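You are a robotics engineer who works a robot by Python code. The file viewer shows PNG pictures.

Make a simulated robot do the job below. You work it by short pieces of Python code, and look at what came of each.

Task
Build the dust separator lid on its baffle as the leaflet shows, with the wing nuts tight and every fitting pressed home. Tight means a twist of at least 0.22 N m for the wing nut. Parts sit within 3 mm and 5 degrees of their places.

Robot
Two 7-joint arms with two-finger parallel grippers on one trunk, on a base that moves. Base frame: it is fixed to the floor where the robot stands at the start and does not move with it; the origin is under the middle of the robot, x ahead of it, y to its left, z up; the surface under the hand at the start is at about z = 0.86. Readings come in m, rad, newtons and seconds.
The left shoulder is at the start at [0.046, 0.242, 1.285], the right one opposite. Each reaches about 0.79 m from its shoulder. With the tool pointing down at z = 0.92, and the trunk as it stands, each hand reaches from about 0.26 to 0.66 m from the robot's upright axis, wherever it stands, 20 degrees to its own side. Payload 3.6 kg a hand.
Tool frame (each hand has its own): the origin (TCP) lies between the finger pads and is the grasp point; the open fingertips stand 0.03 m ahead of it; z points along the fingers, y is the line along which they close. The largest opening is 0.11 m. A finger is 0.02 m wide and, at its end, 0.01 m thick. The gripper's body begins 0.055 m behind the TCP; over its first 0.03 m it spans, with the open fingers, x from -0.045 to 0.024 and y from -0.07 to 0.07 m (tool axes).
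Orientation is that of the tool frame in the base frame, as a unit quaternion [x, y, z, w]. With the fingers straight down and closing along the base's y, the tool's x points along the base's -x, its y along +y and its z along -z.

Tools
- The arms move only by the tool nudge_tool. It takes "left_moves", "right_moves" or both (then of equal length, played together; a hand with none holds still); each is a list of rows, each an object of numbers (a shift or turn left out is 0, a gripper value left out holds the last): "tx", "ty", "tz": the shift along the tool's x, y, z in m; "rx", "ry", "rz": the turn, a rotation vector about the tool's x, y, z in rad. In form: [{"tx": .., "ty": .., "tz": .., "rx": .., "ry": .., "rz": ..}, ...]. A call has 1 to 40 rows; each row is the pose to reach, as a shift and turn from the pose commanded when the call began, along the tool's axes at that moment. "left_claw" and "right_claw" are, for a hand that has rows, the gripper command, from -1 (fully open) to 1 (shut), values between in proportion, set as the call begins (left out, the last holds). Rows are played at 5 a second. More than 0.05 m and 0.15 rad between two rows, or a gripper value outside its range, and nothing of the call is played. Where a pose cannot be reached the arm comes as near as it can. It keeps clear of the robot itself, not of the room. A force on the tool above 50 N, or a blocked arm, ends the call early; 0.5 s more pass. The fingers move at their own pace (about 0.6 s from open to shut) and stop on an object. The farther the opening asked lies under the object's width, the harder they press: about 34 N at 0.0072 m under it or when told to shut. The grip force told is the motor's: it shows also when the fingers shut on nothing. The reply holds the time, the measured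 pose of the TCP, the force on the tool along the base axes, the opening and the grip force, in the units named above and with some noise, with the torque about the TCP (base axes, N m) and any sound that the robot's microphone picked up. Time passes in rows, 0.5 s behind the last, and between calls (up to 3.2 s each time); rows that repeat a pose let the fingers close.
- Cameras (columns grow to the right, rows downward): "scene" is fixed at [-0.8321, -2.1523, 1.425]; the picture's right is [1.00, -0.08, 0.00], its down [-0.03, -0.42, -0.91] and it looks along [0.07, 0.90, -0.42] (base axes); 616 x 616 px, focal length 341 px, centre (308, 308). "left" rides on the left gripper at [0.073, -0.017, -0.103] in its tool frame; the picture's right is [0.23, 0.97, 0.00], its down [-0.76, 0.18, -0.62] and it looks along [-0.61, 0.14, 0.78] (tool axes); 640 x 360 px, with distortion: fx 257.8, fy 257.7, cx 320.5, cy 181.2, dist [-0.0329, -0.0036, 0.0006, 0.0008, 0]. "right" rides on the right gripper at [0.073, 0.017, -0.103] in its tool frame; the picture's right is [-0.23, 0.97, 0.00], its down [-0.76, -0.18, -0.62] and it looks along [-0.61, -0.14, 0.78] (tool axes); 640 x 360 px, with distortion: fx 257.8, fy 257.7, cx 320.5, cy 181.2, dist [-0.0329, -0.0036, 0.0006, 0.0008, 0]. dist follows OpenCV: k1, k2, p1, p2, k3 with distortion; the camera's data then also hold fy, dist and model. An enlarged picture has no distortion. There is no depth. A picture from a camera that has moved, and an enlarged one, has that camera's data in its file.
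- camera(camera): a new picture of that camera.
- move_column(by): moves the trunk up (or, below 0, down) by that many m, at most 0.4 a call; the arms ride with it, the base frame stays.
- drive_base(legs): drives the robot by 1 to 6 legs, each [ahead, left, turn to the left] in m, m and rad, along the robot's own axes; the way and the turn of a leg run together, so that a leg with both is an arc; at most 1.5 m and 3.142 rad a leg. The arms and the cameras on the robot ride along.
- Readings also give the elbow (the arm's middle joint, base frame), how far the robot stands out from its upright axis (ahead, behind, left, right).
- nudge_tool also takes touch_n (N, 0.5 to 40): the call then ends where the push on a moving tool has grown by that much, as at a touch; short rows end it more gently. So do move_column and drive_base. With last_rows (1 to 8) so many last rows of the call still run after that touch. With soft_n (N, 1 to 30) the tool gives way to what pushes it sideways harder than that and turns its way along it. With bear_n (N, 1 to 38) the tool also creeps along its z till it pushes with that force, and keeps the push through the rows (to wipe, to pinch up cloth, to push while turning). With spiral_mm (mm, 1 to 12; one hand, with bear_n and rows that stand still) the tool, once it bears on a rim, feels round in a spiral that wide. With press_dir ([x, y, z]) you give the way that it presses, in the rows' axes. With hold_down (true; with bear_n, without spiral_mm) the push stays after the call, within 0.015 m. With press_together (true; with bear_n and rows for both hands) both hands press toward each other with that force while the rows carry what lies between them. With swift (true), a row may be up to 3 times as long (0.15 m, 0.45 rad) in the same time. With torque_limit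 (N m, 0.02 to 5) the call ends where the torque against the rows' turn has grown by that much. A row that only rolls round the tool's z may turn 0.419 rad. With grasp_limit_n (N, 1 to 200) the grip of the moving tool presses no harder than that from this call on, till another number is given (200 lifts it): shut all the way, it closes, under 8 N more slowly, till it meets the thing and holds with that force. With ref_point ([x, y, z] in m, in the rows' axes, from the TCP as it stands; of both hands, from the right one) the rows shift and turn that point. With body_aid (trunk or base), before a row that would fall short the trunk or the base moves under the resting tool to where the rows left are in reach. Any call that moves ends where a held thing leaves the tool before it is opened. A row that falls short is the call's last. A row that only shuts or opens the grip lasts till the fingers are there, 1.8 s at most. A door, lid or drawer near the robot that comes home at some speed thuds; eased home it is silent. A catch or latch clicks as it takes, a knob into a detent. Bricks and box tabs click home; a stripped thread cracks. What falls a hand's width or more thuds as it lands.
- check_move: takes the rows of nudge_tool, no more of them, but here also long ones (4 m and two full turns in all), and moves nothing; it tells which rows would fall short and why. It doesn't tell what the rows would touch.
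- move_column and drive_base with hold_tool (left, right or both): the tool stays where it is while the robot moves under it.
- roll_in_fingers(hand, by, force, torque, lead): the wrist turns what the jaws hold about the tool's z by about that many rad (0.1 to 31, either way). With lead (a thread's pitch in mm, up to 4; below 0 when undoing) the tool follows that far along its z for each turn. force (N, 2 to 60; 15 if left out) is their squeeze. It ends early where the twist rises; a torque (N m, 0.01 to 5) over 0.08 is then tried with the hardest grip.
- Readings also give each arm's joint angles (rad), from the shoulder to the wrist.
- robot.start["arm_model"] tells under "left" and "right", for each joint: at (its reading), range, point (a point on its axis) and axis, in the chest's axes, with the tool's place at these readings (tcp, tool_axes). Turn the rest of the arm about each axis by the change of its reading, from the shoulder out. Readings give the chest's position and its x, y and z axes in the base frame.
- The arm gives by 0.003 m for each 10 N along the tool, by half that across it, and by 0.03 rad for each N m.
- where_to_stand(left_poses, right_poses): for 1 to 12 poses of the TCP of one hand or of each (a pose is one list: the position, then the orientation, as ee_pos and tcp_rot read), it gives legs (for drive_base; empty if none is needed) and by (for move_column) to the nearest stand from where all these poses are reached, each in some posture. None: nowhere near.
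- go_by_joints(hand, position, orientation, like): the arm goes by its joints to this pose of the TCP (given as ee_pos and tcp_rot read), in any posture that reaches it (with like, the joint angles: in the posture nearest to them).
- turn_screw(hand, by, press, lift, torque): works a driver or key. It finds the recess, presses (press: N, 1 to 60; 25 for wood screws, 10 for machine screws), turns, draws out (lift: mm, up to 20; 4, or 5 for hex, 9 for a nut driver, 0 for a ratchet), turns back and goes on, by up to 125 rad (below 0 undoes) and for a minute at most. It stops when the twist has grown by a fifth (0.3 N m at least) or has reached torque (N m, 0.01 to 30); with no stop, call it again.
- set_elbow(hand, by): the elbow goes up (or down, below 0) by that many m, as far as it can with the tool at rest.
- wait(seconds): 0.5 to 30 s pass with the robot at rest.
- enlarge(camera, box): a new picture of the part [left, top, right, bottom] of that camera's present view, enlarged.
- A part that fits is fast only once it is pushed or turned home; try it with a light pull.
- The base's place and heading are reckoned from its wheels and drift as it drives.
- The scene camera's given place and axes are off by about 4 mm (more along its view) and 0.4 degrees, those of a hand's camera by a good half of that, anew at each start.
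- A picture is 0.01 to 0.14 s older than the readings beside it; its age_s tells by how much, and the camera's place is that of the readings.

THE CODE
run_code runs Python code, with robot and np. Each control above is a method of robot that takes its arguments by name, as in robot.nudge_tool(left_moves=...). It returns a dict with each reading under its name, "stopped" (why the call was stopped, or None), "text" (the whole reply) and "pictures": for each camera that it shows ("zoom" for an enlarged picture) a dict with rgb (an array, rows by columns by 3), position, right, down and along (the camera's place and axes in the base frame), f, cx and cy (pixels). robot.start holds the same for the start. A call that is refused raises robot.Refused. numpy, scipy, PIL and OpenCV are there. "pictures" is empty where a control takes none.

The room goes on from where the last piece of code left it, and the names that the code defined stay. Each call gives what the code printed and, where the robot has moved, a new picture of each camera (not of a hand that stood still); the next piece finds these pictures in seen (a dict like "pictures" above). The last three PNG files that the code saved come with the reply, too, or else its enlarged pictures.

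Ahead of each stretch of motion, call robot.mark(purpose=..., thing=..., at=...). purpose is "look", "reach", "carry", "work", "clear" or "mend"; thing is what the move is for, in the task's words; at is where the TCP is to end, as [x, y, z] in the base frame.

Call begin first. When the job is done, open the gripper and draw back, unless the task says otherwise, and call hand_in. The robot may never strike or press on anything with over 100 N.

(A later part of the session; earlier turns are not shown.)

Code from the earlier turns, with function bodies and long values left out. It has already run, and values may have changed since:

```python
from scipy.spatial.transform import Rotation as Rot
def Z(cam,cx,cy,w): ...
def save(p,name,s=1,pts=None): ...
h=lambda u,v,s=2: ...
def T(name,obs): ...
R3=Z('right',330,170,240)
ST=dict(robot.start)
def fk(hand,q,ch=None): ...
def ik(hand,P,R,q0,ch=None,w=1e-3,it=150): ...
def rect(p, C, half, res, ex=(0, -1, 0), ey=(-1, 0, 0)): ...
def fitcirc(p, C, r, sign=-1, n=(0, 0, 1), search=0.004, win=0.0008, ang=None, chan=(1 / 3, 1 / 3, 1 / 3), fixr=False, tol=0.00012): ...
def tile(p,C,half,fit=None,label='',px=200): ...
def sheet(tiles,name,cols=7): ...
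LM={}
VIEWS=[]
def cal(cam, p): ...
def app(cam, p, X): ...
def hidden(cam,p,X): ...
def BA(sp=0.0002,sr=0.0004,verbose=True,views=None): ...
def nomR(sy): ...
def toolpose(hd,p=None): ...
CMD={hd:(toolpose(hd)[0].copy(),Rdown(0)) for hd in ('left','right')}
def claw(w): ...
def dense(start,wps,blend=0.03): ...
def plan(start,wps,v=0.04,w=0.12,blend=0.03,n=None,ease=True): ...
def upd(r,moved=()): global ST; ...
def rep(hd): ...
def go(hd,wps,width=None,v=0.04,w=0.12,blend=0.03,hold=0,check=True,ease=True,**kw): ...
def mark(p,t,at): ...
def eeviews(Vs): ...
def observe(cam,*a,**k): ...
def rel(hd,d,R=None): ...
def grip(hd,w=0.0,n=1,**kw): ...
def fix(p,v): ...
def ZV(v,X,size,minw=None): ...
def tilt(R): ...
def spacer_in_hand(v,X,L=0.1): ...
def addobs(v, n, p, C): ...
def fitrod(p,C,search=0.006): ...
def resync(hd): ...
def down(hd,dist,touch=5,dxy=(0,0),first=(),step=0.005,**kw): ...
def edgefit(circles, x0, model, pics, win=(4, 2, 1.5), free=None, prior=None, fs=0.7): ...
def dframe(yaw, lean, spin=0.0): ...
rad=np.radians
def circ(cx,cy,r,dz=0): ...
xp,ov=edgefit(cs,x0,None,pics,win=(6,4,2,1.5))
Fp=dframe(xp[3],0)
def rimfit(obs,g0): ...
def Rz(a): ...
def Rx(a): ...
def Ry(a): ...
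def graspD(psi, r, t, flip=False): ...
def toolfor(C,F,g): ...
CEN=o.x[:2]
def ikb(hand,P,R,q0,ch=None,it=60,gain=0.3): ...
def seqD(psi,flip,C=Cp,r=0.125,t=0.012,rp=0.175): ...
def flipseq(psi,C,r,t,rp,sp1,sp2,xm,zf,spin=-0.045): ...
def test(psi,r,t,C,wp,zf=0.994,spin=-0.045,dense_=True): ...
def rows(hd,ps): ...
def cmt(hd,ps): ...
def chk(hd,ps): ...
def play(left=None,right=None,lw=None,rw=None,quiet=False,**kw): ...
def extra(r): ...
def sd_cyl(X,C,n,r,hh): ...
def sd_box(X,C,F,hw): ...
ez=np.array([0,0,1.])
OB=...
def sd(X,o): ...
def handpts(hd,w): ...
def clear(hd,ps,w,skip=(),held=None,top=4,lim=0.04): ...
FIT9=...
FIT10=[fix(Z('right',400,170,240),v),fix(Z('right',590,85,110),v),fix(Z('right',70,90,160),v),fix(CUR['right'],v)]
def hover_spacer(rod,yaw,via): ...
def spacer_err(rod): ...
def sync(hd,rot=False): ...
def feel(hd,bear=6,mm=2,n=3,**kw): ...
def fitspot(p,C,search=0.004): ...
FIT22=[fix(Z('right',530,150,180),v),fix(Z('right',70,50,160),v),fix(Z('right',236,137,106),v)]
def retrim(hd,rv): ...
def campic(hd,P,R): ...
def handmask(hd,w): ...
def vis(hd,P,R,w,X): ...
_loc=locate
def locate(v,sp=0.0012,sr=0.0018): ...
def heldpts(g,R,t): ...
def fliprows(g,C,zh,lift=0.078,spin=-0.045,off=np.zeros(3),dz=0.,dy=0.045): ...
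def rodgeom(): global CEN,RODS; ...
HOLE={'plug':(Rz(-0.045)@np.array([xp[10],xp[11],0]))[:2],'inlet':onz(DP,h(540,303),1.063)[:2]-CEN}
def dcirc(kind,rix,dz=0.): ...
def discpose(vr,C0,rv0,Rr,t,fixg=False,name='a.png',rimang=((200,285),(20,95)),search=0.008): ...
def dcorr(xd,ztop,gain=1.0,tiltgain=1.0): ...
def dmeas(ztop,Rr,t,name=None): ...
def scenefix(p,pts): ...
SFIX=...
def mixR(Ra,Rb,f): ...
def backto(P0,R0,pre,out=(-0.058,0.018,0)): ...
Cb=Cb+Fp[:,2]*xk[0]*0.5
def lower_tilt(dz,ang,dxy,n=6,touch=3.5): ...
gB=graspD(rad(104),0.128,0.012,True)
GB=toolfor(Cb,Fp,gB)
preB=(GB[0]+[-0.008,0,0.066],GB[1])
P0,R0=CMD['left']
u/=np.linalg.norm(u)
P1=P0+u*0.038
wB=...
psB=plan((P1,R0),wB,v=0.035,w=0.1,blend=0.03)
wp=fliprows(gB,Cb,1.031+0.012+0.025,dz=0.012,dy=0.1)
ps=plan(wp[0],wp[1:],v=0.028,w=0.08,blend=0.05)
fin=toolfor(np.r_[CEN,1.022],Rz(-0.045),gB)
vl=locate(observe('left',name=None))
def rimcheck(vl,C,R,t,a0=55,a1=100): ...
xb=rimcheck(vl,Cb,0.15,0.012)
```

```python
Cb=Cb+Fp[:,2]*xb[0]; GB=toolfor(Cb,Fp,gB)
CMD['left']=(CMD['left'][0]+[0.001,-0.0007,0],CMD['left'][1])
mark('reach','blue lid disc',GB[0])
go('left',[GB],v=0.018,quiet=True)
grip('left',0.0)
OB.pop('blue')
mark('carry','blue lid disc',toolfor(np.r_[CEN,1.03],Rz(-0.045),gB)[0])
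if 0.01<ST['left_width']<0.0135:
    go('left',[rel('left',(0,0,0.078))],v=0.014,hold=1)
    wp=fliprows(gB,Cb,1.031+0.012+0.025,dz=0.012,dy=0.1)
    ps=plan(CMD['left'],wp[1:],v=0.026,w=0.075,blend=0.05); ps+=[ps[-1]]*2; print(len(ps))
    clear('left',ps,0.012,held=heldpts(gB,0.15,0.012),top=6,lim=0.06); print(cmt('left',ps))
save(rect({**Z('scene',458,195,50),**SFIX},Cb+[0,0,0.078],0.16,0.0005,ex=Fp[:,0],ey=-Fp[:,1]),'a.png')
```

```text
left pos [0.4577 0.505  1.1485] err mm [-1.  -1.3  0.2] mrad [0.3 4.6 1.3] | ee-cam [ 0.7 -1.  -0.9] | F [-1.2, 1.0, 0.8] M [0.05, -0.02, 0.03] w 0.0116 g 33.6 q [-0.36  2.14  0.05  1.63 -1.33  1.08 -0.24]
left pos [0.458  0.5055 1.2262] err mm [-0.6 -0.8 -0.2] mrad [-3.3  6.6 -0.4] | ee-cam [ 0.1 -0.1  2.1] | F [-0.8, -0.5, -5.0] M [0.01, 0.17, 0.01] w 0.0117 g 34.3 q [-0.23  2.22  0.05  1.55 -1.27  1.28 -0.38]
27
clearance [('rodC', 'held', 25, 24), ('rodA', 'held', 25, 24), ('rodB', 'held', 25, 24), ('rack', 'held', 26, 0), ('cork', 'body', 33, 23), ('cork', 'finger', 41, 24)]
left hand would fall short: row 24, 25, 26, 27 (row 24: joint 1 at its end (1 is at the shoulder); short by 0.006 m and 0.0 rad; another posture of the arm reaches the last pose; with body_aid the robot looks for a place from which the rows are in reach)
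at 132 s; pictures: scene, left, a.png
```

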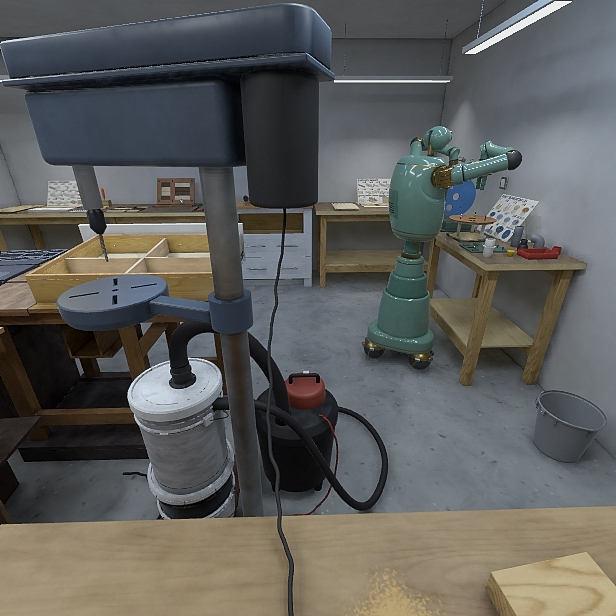

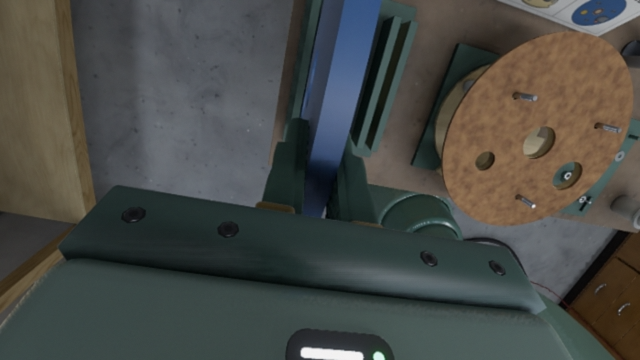

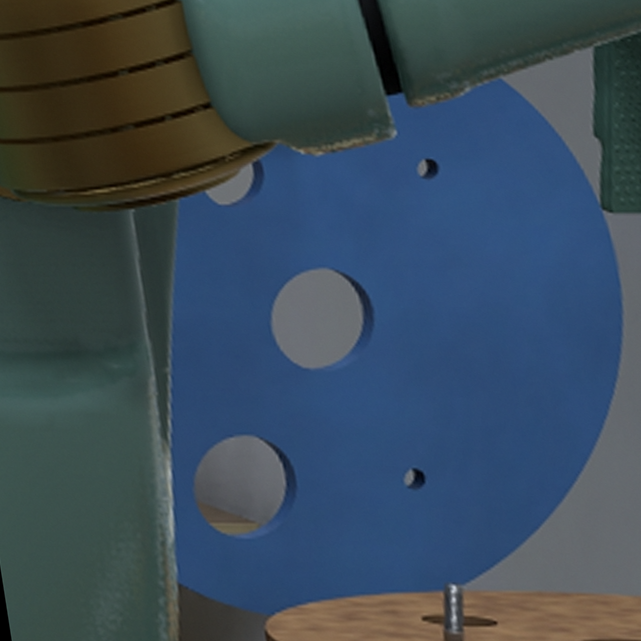

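```python
print(ST['left_elbow'])
def flipB(sp1,sp2,sp3,x1=0.488,x2=0.475,dz=0.012,zh=1.068):
    g=gB
    w=[toolfor((x1,Cb[1]-0.1,1.175+dz),dframe(-0.04,-0.42,sp1),g),toolfor((x2,0.235,1.18+dz),dframe(-0.04,-1.05,sp2),g),toolfor(np.r_[CEN+[0.0,-0.008],zh+0.05],Rz(-0.045+sp3)@Rx(0.06),g),toolfor(np.r_[CEN,zh],Rz(-0.045),g)]
    return plan(CMD['left'],w,v=0.026,w=0.075,blend=0.05)
fin=toolfor(np.r_[CEN,1.026],Rz(-0.045),gB); tail=[fin,(fin[0]+[-0.013,0.062,-0.005],fin[1])]
for a in [(0,0,0),(0.15,0.25,0.1),(0.25,0.4,0.2),(-0.15,-0.2,-0.1),(0,0,0,0.46,0.44),(0,0,0,0.53,0.52)]:
    ps=flipB(*a); print(a,len(ps),cmt('left',ps+tail)[:150])
ps=flipB(0,0,0); q=ST['left_joint angles']
for i,s in enumerate(ps+tail):
    q,e1,e2=ik('left',*s,q)
    if i%4==0 or i>=len(ps): print(q.round(2),round(e1,4),fk('left',q)[2][3].round(2))
```

```text
[0.1264, 0.4894, 1.4668]
(0, 0, 0) 25 left hand would fall short: row 24, 25, 26, 27 (row 24: joint 1 at its end (1 is at the shoulder); short by 0.006 m and 0.0 rad; another posture of th
(0.15, 0.25, 0.1) 25 every row is in reach
(0.25, 0.4, 0.2) 27 every row is in reach
(-0.15, -0.2, -0.1) 25 left hand would fall short: row 24, 25, 26, 27 (row 24: joint 1 at its end (1 is at the shoulder); short by 0.01 m and 0.017 rad; another posture of t
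(0, 0, 0, 0.46, 0.44) 25 left hand would fall short: row 24, 25, 26, 27 (row 24: joint 1 at its end (1 is at the shoulder); short by 0.006 m and 0.0 rad; another posture of th
(0, 0, 0, 0.53, 0.52) 25 left hand would fall short: row 24, 25, 26, 27 (row 24: joint 1 at its end (1 is at the shoulder); short by 0.006 m and 0.0 rad; another posture of th
[-0.22  2.22  0.06  1.55 -1.26  1.29 -0.39] 0.0 [0.13 0.49 1.46]
[-0.23  2.19  0.16  1.43 -1.09  1.51 -0.53] 0.0 [0.13 0.49 1.46]
[-0.26  2.1   0.25  1.43 -0.92  1.56 -0.51] 0.0 [0.13 0.51 1.44]
[-0.33  1.97  0.33  1.56 -0.73  1.43 -0.44] 0.0 [0.12 0.53 1.4 ]
[-0.56  1.86  0.43  1.69 -0.46  1.24 -0.51] 0.0 [0.13 0.54 1.36]
[-1.09  1.91  0.6   1.71 -0.02  1.19 -0.97] 0.0 [0.16 0.53 1.32]
[-1.12  2.34  0.06  1.57  0.5   1.65 -1.72] 0.023 [0.26 0.46 1.34]
[-1.12  2.5  -0.15  1.6   0.66  1.77 -1.92] 0.0494 [0.29 0.43 1.36]
[-1.12  2.31 -0.13  1.42  0.49  1.79 -1.85] 0.063 [0.25 0.48 1.34]
at 132 s; pictures: scene
```

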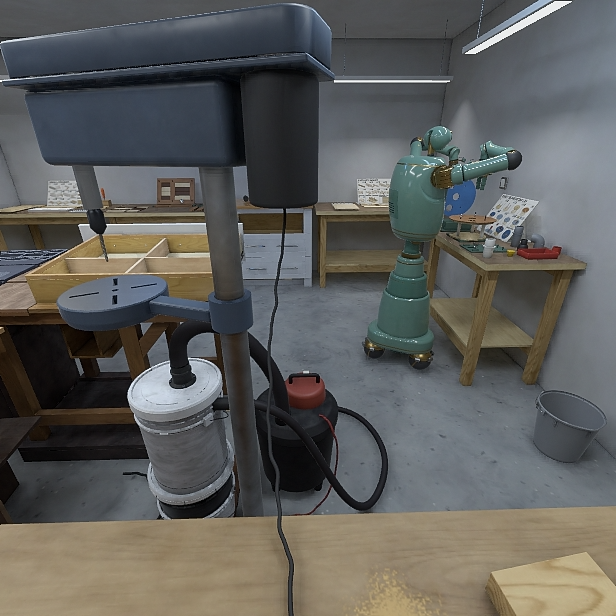

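```python
ps=flipB(0.25,0.4,0.2); ps+=[ps[-1]]*2
clear('left',ps,0.012,held=heldpts(gB,0.15,0.012),top=6,lim=0.06)
q=ST['left_joint angles']
for i,s in enumerate(ps+tail):
    q,e1,e2=ik('left',*s,q)
    if i%4==0 or i>=len(ps): print(q.round(2),round(e1,4),fk('left',q)[2][3].round(2))
if chk('left',ps+tail):
    play(left=ps); print(ST['left_elbow'])
    vr=locate(observe('right',name=None,skip=('A','B','C','P3')))
    xd,E=discpose(vr,np.r_[CEN,1.066],np.array([0.01,0.005,0.0]),0.15,0.012,fixg=True,search=0.009)
```

```text
clearance [('rodC', 'held', 25, 26), ('rodB', 'held', 25, 26), ('rodA', 'held', 25, 26), ('rack', 'held', 25, 0), ('cork', 'body', 33, 25), ('cork', 'finger', 41, 26)]
[-0.2   2.21  0.05  1.57 -1.27  1.28 -0.38] 0.0 [0.12 0.49 1.46]
[ 0.04  2.07  0.01  1.66 -1.2   1.3  -0.33] 0.0 [0.08 0.52 1.44]
[ 0.34  1.91 -0.14  1.8  -1.14  1.24 -0.17] 0.0 [0.05 0.54 1.39]
[ 0.68  1.84 -0.52  1.99 -0.94  0.97 -0.01] 0.0 [0.03 0.55 1.36]
[ 0.85  1.79 -0.88  2.14 -0.58  0.67 -0.12] 0.0 [0.03 0.55 1.34]
[ 0.89  1.6  -1.17  2.06 -0.2   0.69 -0.57] 0.0 [0.07 0.56 1.29]
[ 0.83  1.3  -1.26  1.69 -0.26  1.11 -0.84] 0.0 [0.13 0.54 1.22]
[ 0.84  1.2  -1.28  1.52 -0.36  1.29 -0.89] 0.0 [0.15 0.52 1.2 ]
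[ 0.8   1.13 -1.3   1.4  -0.39  1.35 -0.99] 0.0 [0.16 0.51 1.18]
[ 0.78  1.17 -1.3   1.25 -0.46  1.6  -1.1 ] 0.0 [0.15 0.52 1.18]
left pos [0.4355 0.2778 1.0607] err mm [ 0.2 -2.  -1.3] mrad [6.5 0.2 2.3] | ee-cam [ 0.3  0.8 -0.1] | F [0.7, -0.3, -5.3] M [0.61, 0.14, -0.02] w 0.0117 g 33.6 q [ 0.8   1.2  -1.22  1.52 -0.39  1.28 -0.87]
[0.1443, 0.5207, 1.1956]
view 43 right ['W1', 'W2', 'W3', 'N1', 'N2', 'N3', 'P1', 'P2', 'P5', 'P6', 'P7', 'P8']
n 295 inl 1.0 med 0.01
centre [0.4616 0.1513 1.0663] rot mrad [ 8.9  0.2 -2.3] radii [  5.16  25.57  15.62  25.59 149.85] [-0.042   0.0739 -0.0423 -0.0816]
hole bottoms minus rod tips mm
 [[ 0.9  -2.75 23.21]
 [ 0.74 -3.06 22.4 ]
 [ 1.09 -3.09 23.86]]
at 138 s; pictures: scene, left, a.png
```

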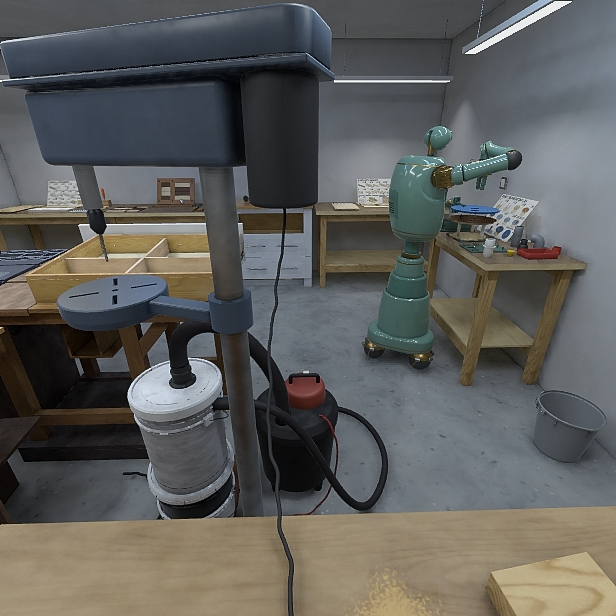

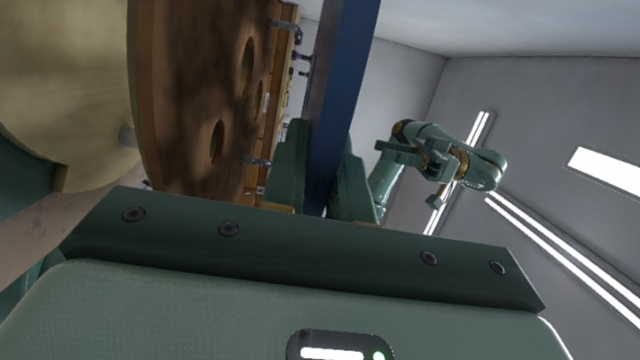

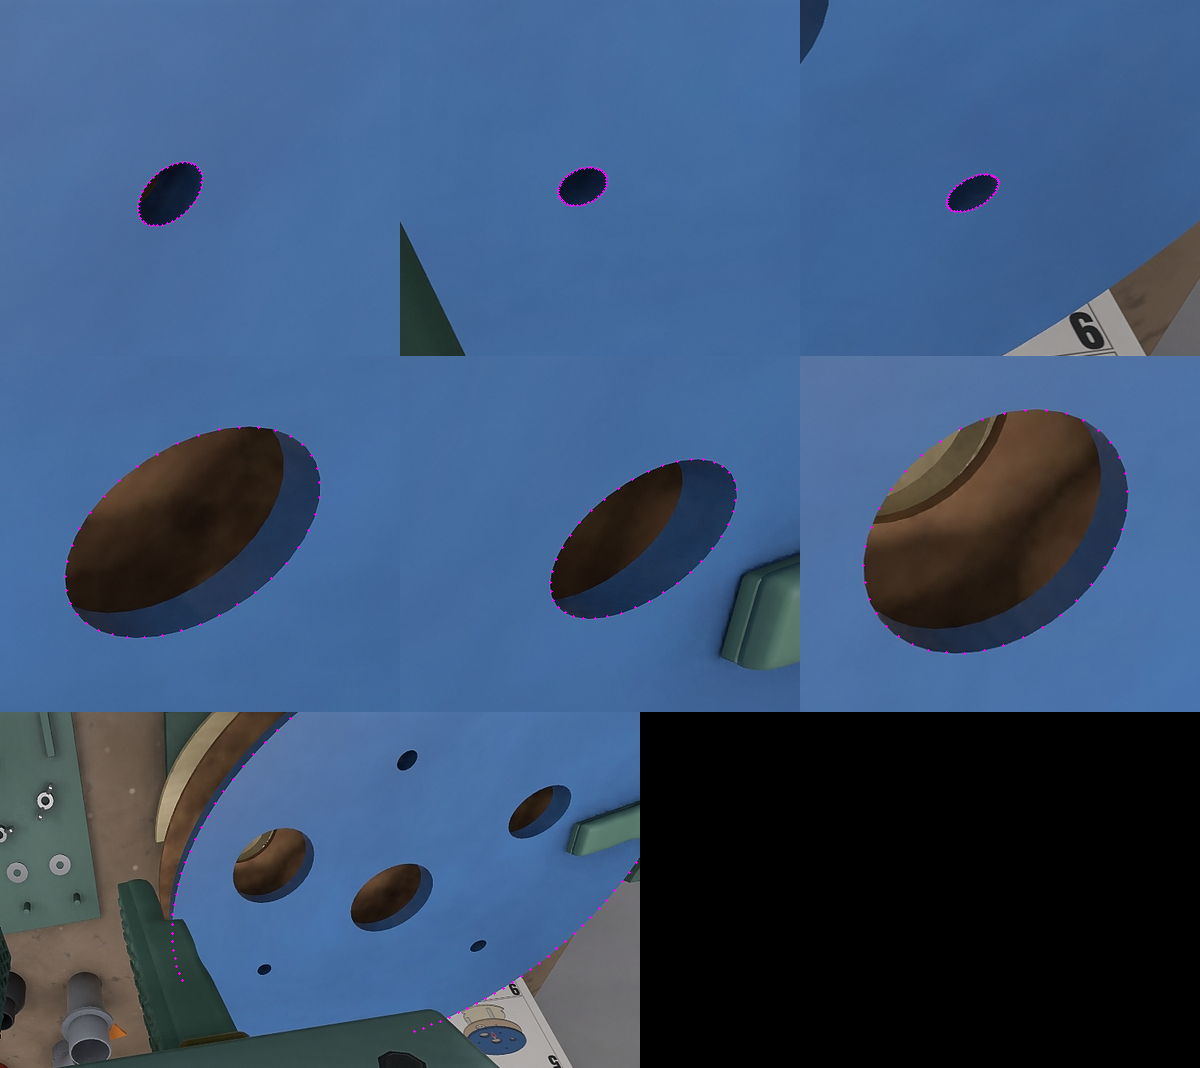

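```python
go('left',[dcorr(xd,1.031+0.012+0.003,gain=0.8)],v=0.006,hold=2)
xd,E=dmeas(1.046,0.15,0.012,'a.png')
```

```text
left pos [0.4334 0.2812 1.0404] err mm [-0.9 -1.  -0.1] mrad [1.9 6.9 0.3] | ee-cam [ 0.6 -1.5 -0.3] | F [0.0, -0.5, -4.9] M [0.62, 0.16, 0.01] w 0.0117 g 34.4 q [ 0.77  1.16 -1.22  1.46 -0.4   1.33 -0.92]
view 44 right ['W1', 'W2', 'W3', 'N1', 'N2', 'N3', 'P1', 'P2', 'P5', 'P6', 'P7', 'P8']
n 303 inl 1.0 med 0.04
centre [0.4596 0.1533 1.0477] rot mrad [-5.   3.8 -2.6] radii [  5.16  25.58  15.63  25.59 149.88] [-0.042   0.0739 -0.0423 -0.0816]
hole bottoms minus rod tips mm
 [[-1.11 -0.81  5.16]
 [-1.29 -1.16  4.83]
 [-0.89 -1.2   4.11]]
at 140 s; pictures: scene, left, a.png
```

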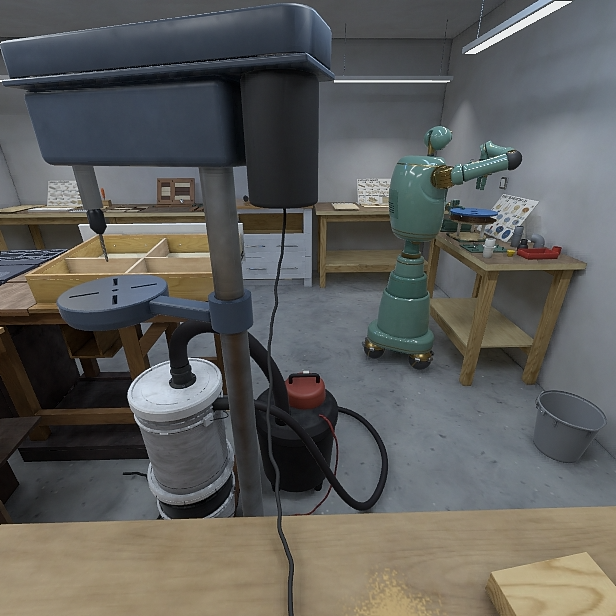

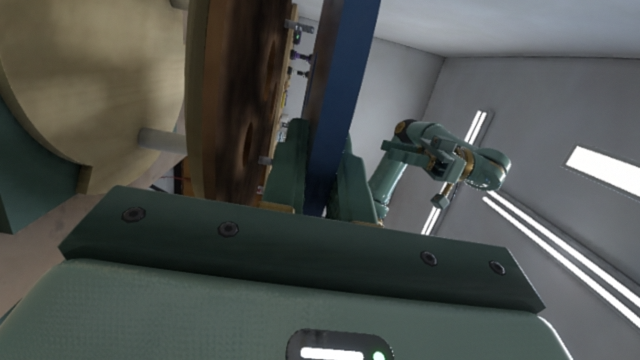

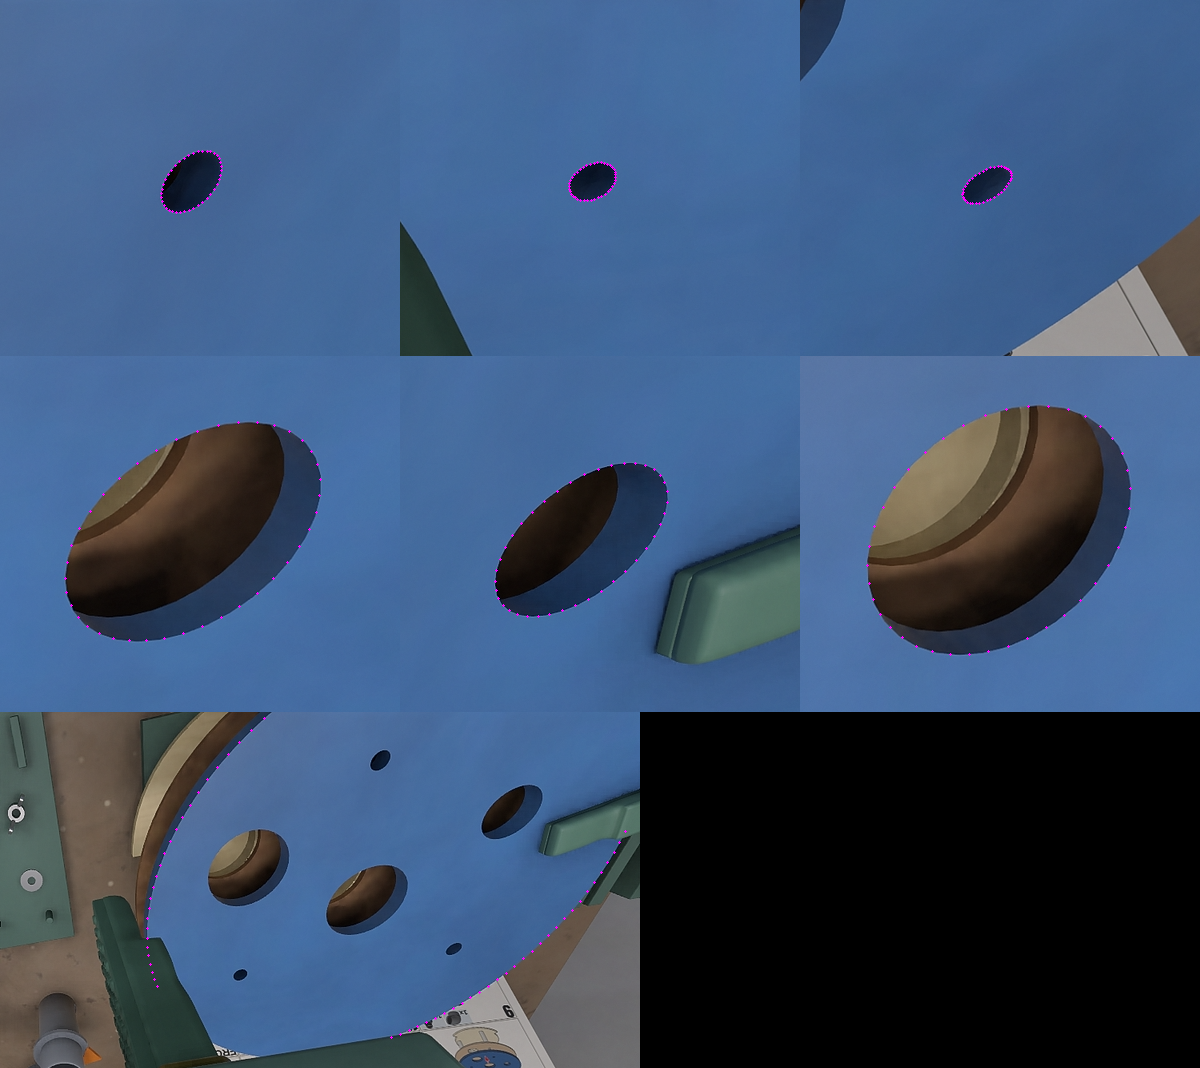

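```python
r=down('left',0.012,touch=4,dxy=(0.0008,0.0006),first=(0.001,0.002,0.004,0.006),step=0.003)
xd,E=dmeas(CMD['left'][0][2]+0.007,0.15,0.012,'a.png')
```

```text
left pos [0.4361 0.2823 1.029 ] err mm [ 1.  -0.5  0.5] mrad [ 0.   4.4 -0.7] | ee-cam [-0.9 -1.8 -1.5] | F [-0.1, 0.8, -4.5] M [0.63, 0.15, 0.01] w 0.0117 g 34.2 q [ 0.76  1.13 -1.23  1.41 -0.42  1.36 -0.95]
view 45 right ['W1', 'W2', 'W3', 'N1', 'N2', 'N3', 'P1', 'P2', 'P5', 'P6', 'P7', 'P8']
n 304 inl 1.0 med 0.03
centre [0.4613 0.1546 1.0354] rot mrad [-5.7  2.9 -3.5] radii [  5.16  25.57  15.62  25.57 149.83] [-0.042   0.0739 -0.0423 -0.0817]
hole bottoms minus rod tips mm
 [[ 0.63  0.5  -7.25]
 [ 0.39  0.04 -7.4 ]
 [ 0.92 -0.01 -8.22]]
at 142 s; pictures: scene, left, a.png
```

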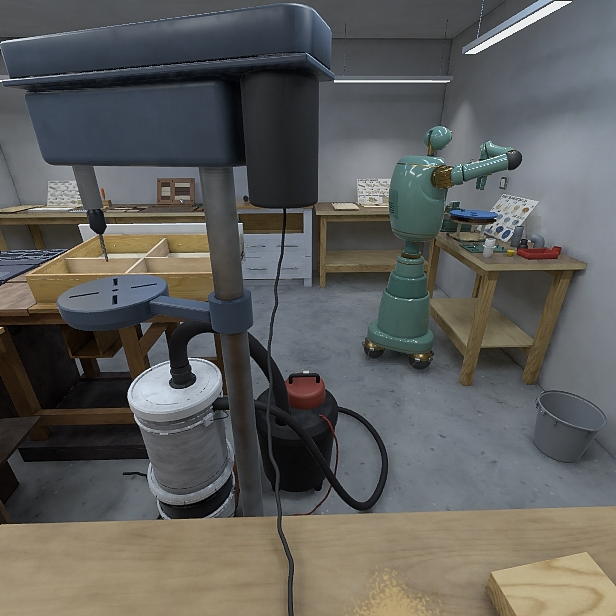

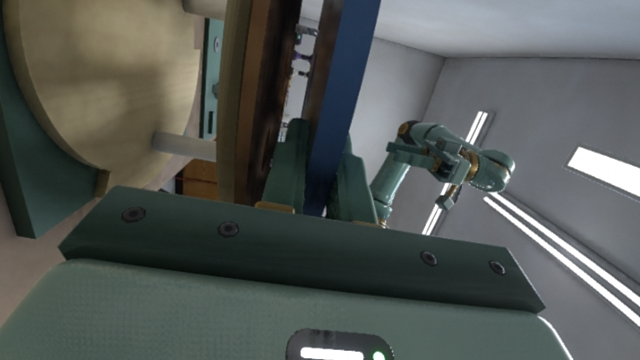

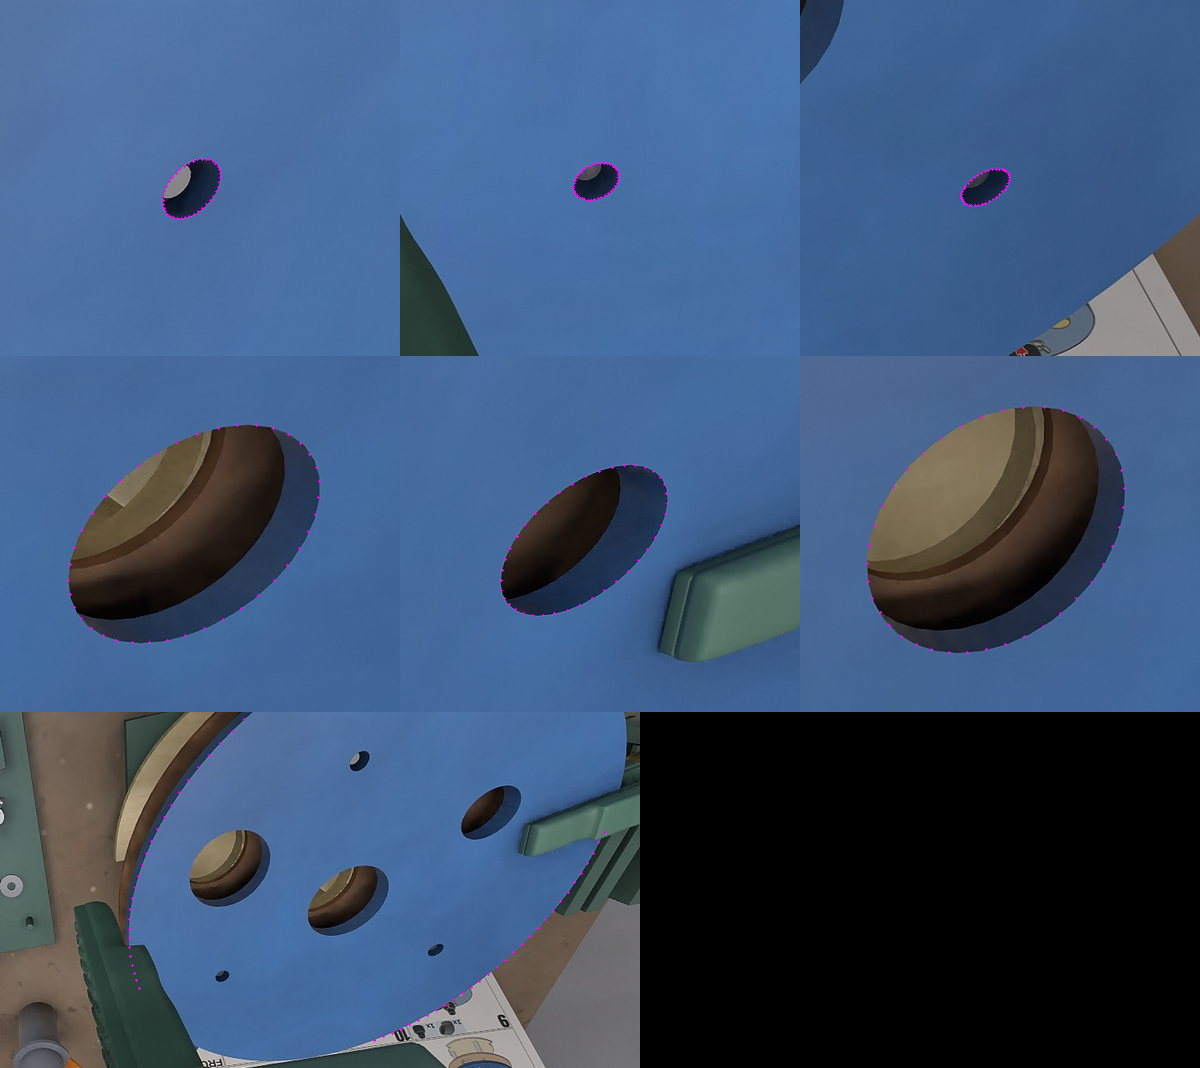

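```python
r,ax=lower_tilt(0.003,0.078,(-0.0002,-0.0008),n=10,touch=4)
vr=locate(observe('right',name=None,skip=('A','B','C','P3')))
xd,E=discpose(vr,np.r_[CEN,1.022],ax*0.07,0.15,0.012,fixg=True,search=0.004,name='a.png')
F=Rot.from_rotvec(xd[3:6]).as_matrix(); print('far/near bottom',[(xd[:3]+F@np.array([s*0.03,-s*0.147,-0.012]))[2] for s in (1,-1)])
save(Z('scene',474,217,54),'b.png',1.5)
```

```text
left pos [0.4336 0.2816 1.0267] err mm [-1.3 -0.4  1.1] mrad [-1.2  0.4  2.7] | ee-cam [ 0.7 -1.1 -1.3] | F [0.7, -1.1, -5.5] M [0.65, 0.19, 0.03] w 0.0117 g 34.2 q [ 0.78  1.16 -1.24  1.46 -0.44  1.28 -0.88]
view 46 right ['W1', 'W2', 'W3', 'N1', 'N2', 'N3', 'P1', 'P2', 'P5', 'P6', 'P7', 'P8']
n 282 inl 0.97 med 0.22
centre [0.4609 0.1536 1.024 ] rot mrad [65.5 13.8  0.8] radii [  5.19  25.58  15.62  25.57 149.84] [-0.042   0.0739 -0.0424 -0.0817]
hole bottoms minus rod tips mm
 [[  0.08  -0.05 -18.47]
 [  0.1    0.27 -25.03]
 [  0.03  -0.04 -14.99]]
far/near bottom [np.float64(1.002003342081447), np.float64(1.0220886859909144)]
at 144 s; pictures: scene, left, a.png, b.png
```

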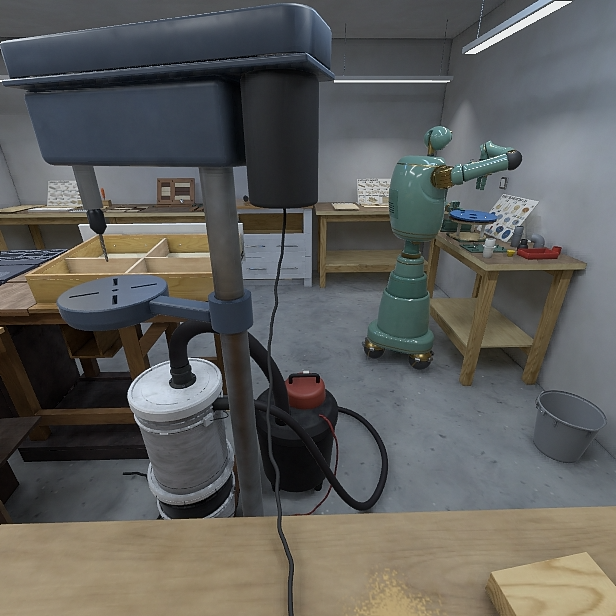

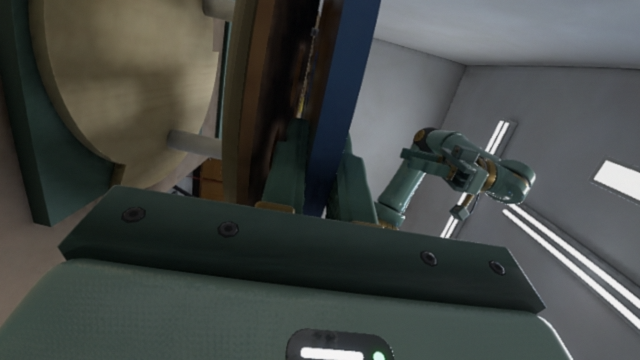

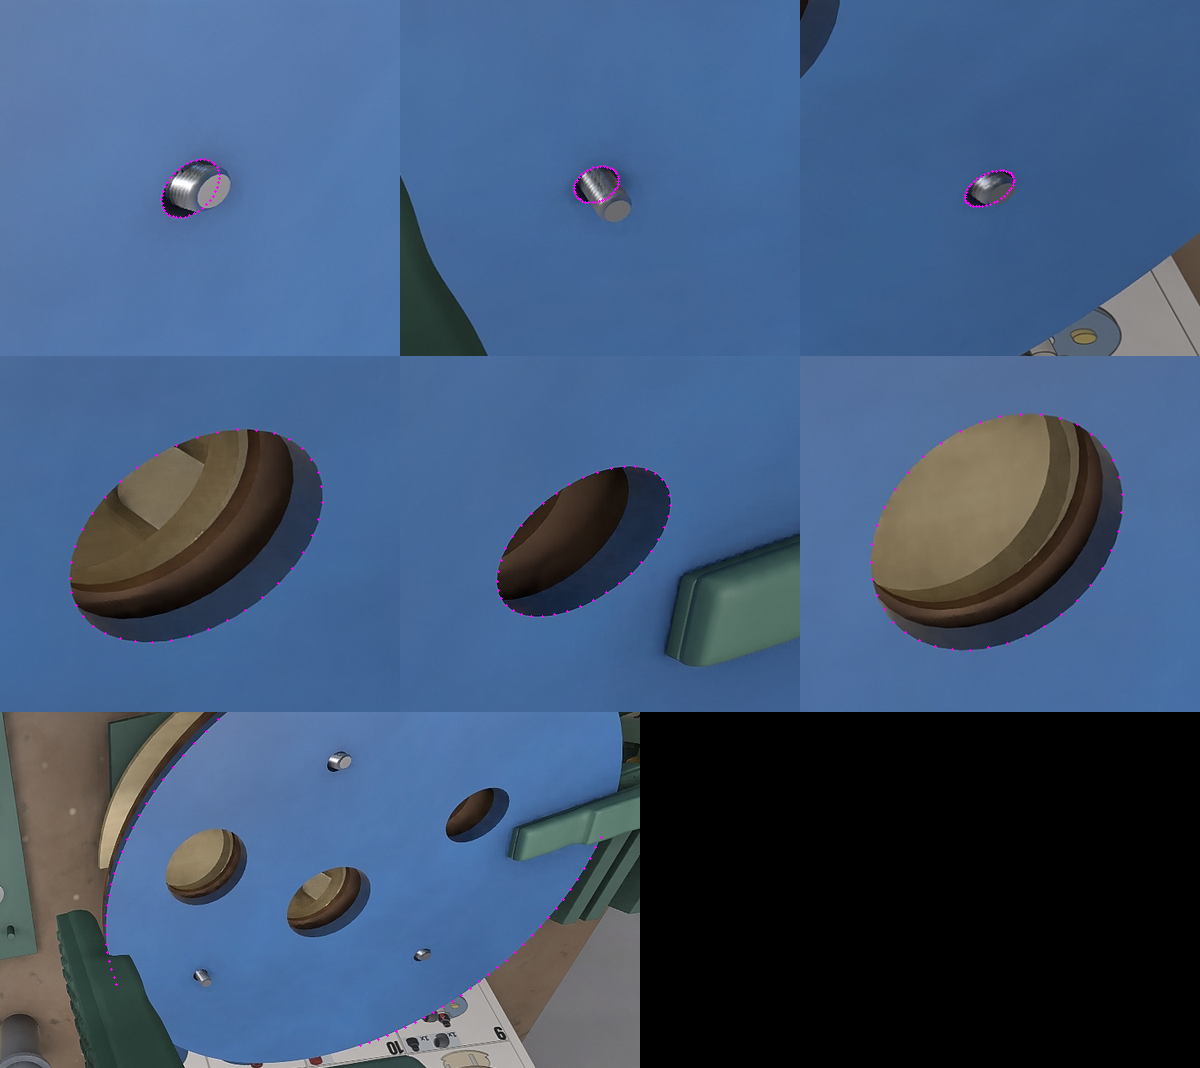

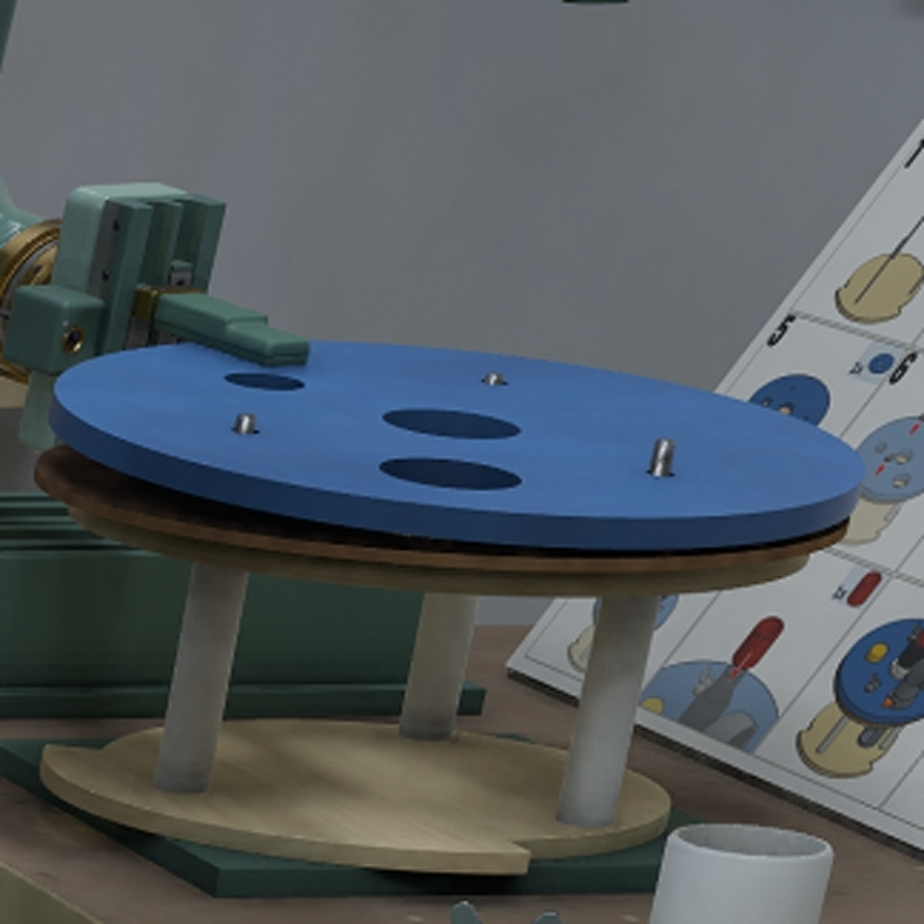

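```python
P0,R0=CMD['left']; u=-R0[:,2].copy(); u[2]=0; u/=np.linalg.norm(u)
mark('clear','blue lid disc',P0+u*0.06+[0,0,-0.004])
grip('left',0.017,n=2)
go('left',[(P0+u*0.031,R0),(P0+u*0.041+[0,0,-0.004],R0),(P0+u*0.061+[0,0,-0.004],R0)],v=0.005,blend=0.002)
xd,E=dmeas(1.011,0.15,0.012,'a.png')
save(Z('scene',474,217,54),'b.png',1.5)
```

```text
left pos [0.436  0.2811 1.0275] err mm [ 1.1 -0.8  1.9] mrad [0.3 1.7 3.1] | ee-cam [-1.7 -1.  -1.3] | F [-0.2, -0.1, -2.5] M [-0.04, -0.02, -0.01] w 0.0173 g 1.3 q [ 0.78  1.16 -1.24  1.46 -0.45  1.27 -0.87]
left pos [0.4233 0.3422 1.0209] err mm [ 0.6  0.5 -0.6] mrad [3.4 3.7 4.1] | ee-cam [-0.8 -1.7  1.8] | F [-0.2, -0.4, 0.2] M [-0.01, 0.0, -0.02] w 0.0168 g 0.1 q [ 0.79  1.21 -1.28  1.31 -0.49  1.51 -1.  ]
view 47 right ['W1', 'W2', 'W3', 'N1', 'N2', 'N3', 'P1', 'P2', 'P5', 'P6', 'P7', 'P8']
n 287 inl 0.95 med 0.18
centre [0.4593 0.1559 1.0112] rot mrad [ 0.6 -2.6 -0.4] radii [  5.2   25.58  15.61  25.59 149.81] [-0.0421  0.0739 -0.0423 -0.0816]
hole bottoms minus rod tips mm
 [[ -1.29   1.6  -32.02]
 [ -1.32   1.55 -31.88]
 [ -1.26   1.54 -31.66]]
at 149 s; pictures: scene, left, a.png, b.png
```

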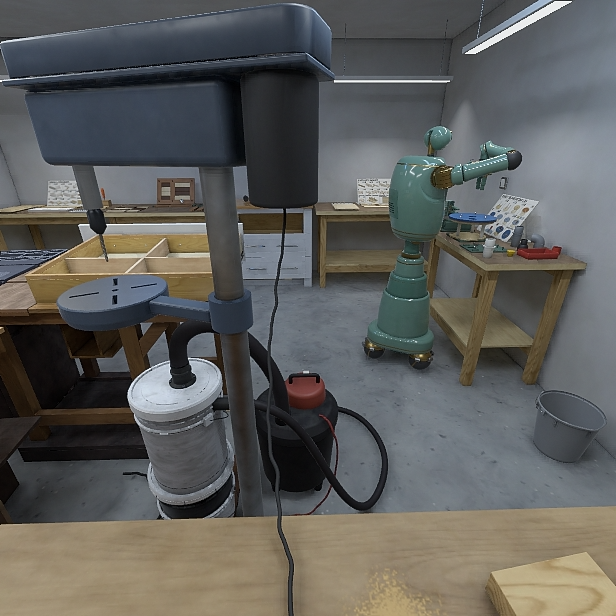

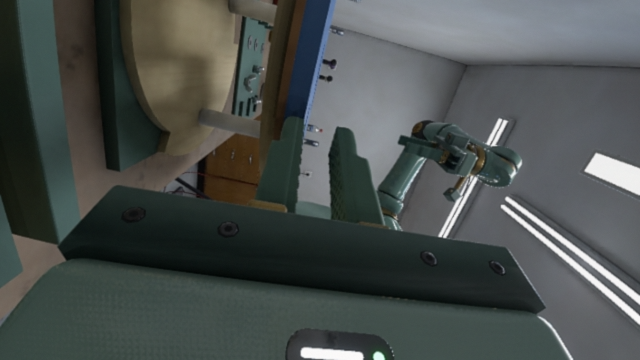

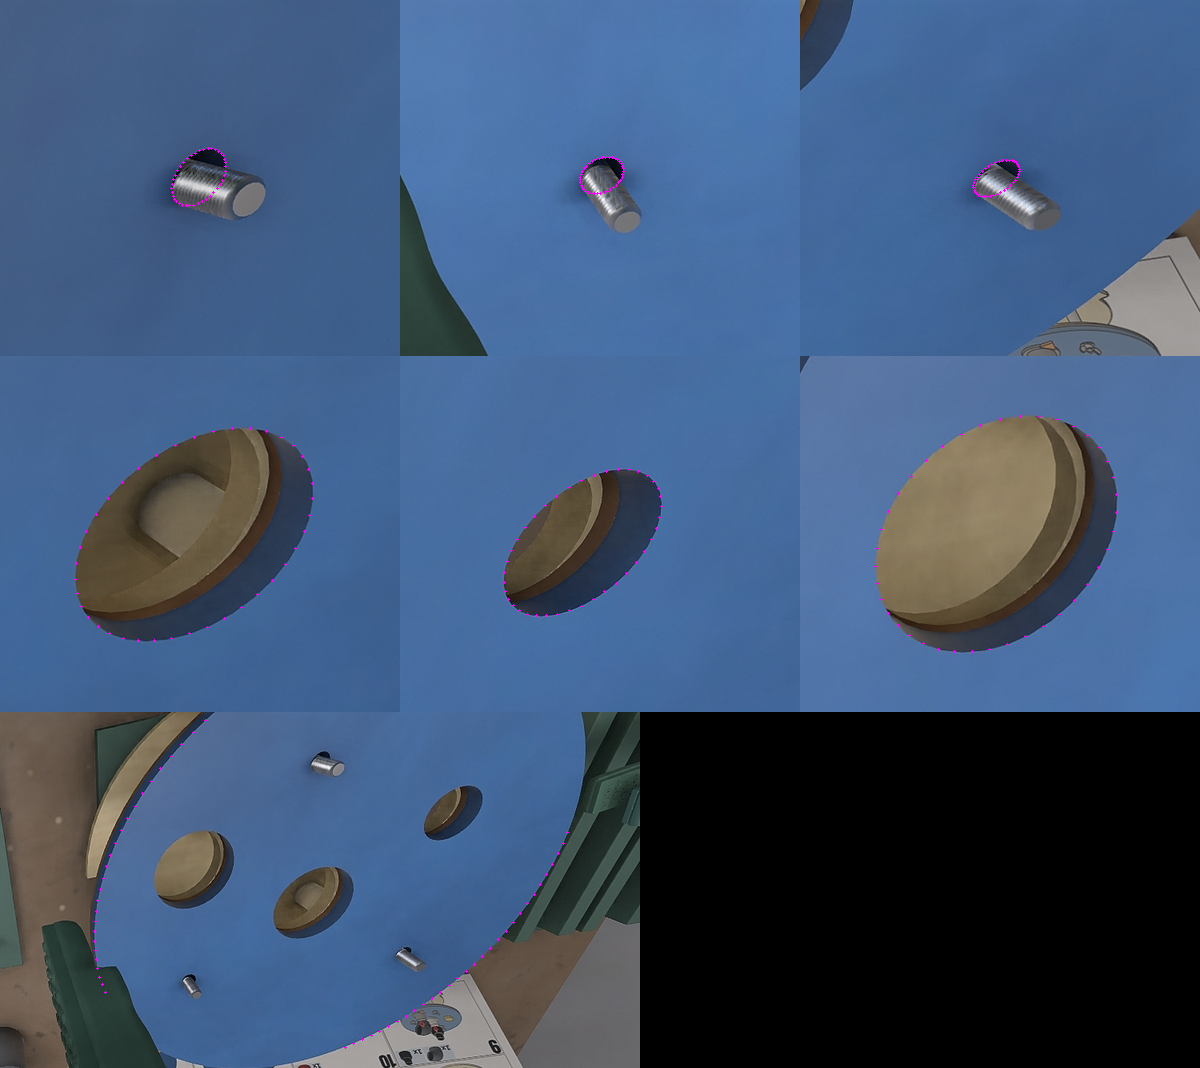

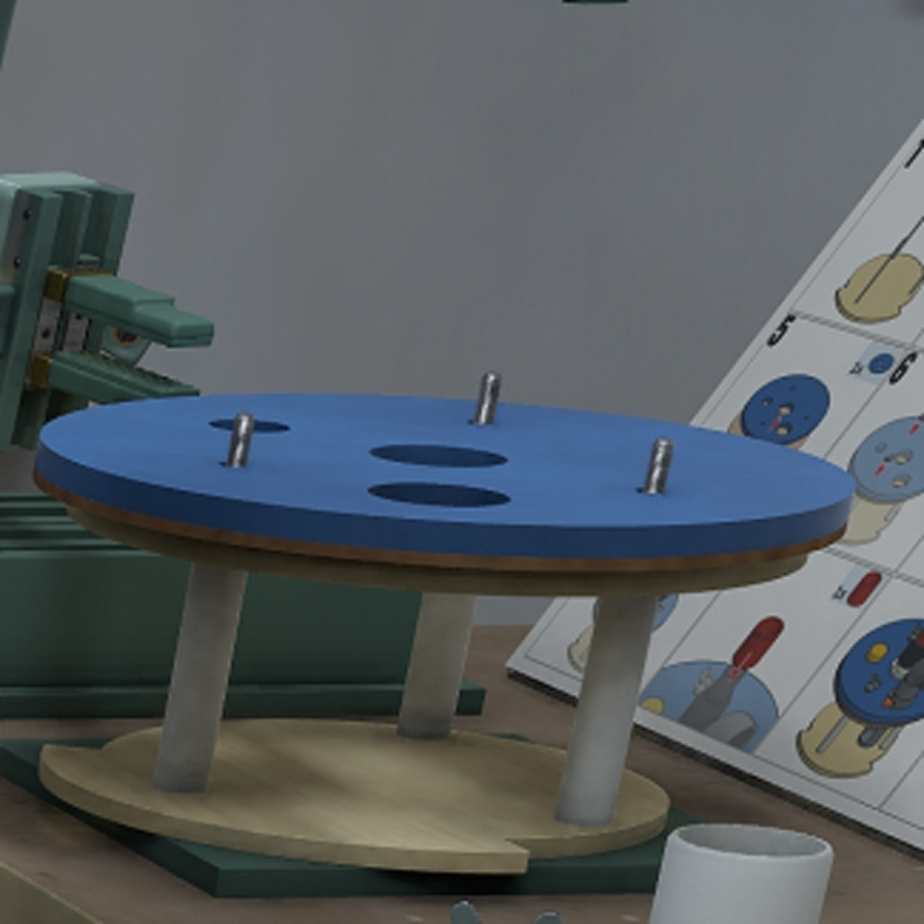

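```python
def rodcheck(v,names='ABC'):
    out={}; tiles=[]
    for n in names:
        X=LM[n]['X']; p=ZV(v,X,0.035)
        if p is None: continue
        f=fitrod(p,X,0.004); tiles.append(tile(p,X,0.008,f,n))
        if f: out[n]=f['C']; print(n,((f['C']-X)*1000).round(2),round(f['q'],2))
    sheet(tiles,'r.png'); return out
def layers(v,c0,name='a.png'):
    # centre of the middle and inlet holes in each layer, from the far wall's edges
    tiles=[]; res={}
    for hn,c in (('c',(0,0)),('inlet',HOLE['inlet'])):
        p=ZV(v,np.r_[CEN+c,1.0],0.07)
        for ln,z,g in (('blue top',1.011,c0[0]),('cork bottom',0.994,c0[1]),('ply bottom',0.982,c0[2])):
            X=np.r_[CEN+c+np.array(g)/1000,z]; a0=np.arctan2(*(X-v['cp'])[[1,0]])
            f=fitcirc(p,X,0.0256,0,search=0,win=0.0009,ang=None if ln=='blue top' else a0+np.linspace(-0.95,0.95,50),fixr=True)
            if f: print(hn,ln,((f['C'][:2]-CEN-c)*1000).round(2),round(f['q'],2)); res[hn,ln]=f['C']
            tiles.append(tile(p,X,0.032,f,hn+' '+ln,330))
    sheet(tiles,name,3); return res
vr=VIEWS[-1]; rc=rodcheck(vr); layers(vr,[(-1.3,1.5),(-1.2,1.2),(0,-0.5)])
```

```text
A [-0.3   0.55  0.  ] 0.97
B [-0.35  0.65  0.  ] 0.96
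C [-0.26  0.74  0.  ] 0.97
c blue top [-1.33  1.69] 1.0
c cork bottom [-1.28  1.77] 1.0
c ply bottom [-0.01 -0.02] 0.9
inlet blue top [-1.39  1.58] 0.98
inlet cork bottom [-1.32  1.64] 0.96
inlet ply bottom [-0.04 -0.12] 1.0
at 149 s; pictures: r.png, a.png
```

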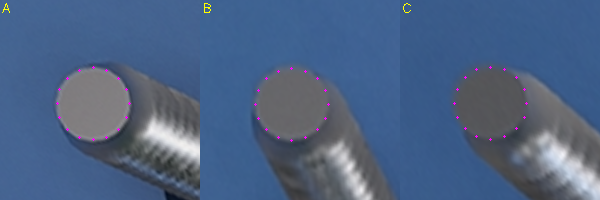

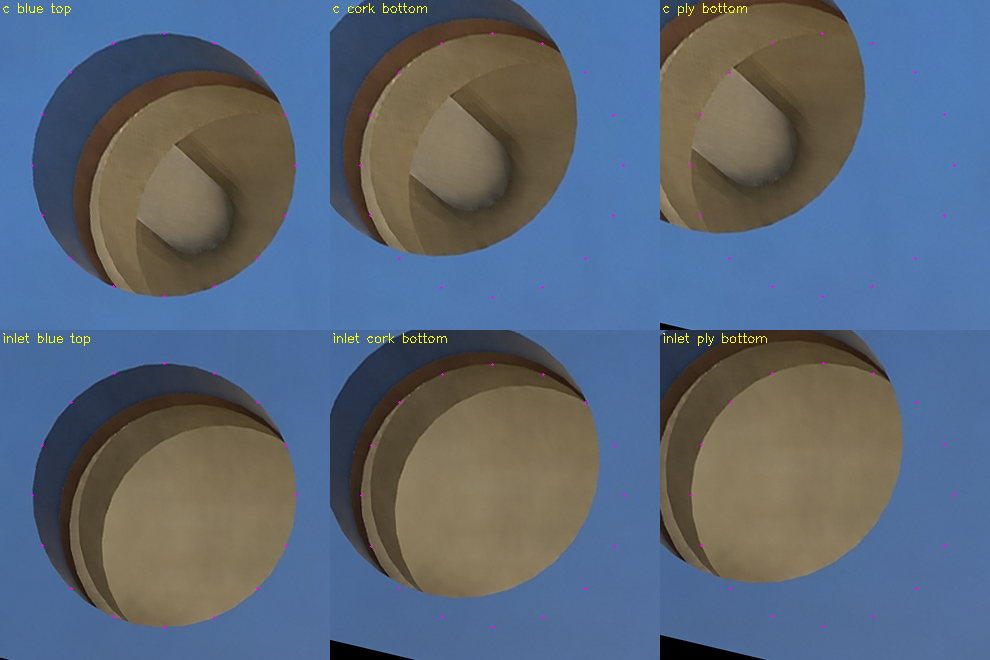

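```python
def hcirc(ix,iy,iz,ir):
    g=lambda x,a:x[a] if isinstance(a,int) else a
    return lambda x:(np.array([g(x,ix),g(x,iy),g(x,iz)]),np.array([1.,0,0]),np.array([0,1.,0]),g(x,ir))
def near(p,C,half=1.3,n=30): return np.arctan2(p['position'][1]-C[1],p['position'][0]-C[0])+np.linspace(-half,half,n)
for vv in VIEWS: 
    if vv['ob']: _loc(vv,0.0008,0.0012)
FIT9=[fix(p,VIEWS[9]) for p in FIT9]; FIT10=[fix(p,VIEWS[10]) for p in FIT10]; FIT22=[fix(p,VIEWS[22]) for p in FIT22]; R3f=fix(R3,VIEWS[0])
WP=ZV(vr,np.array([0.347,-0.312,0.905]),0.11); GP=ZV(vr,np.array([0.642,-0.09,0.92]),0.12)
save(np.vstack([np.hstack([WP['rgb'],FIT22[1]['rgb']]),np.hstack([GP['rgb'],FIT22[0]['rgb']]),np.hstack([FIT10[2]['rgb'],FIT22[2]['rgb']])]),'a.png')
print(T('grey top',[(FIT9[0],h(850,320)),(R3f,h(1110,525))]))
```

```text
grey top [ 0.6418 -0.089   0.9905] [0.5357 0.5357]
[ 0.6418 -0.089   0.9905]
at 149 s; pictures: a.png
```

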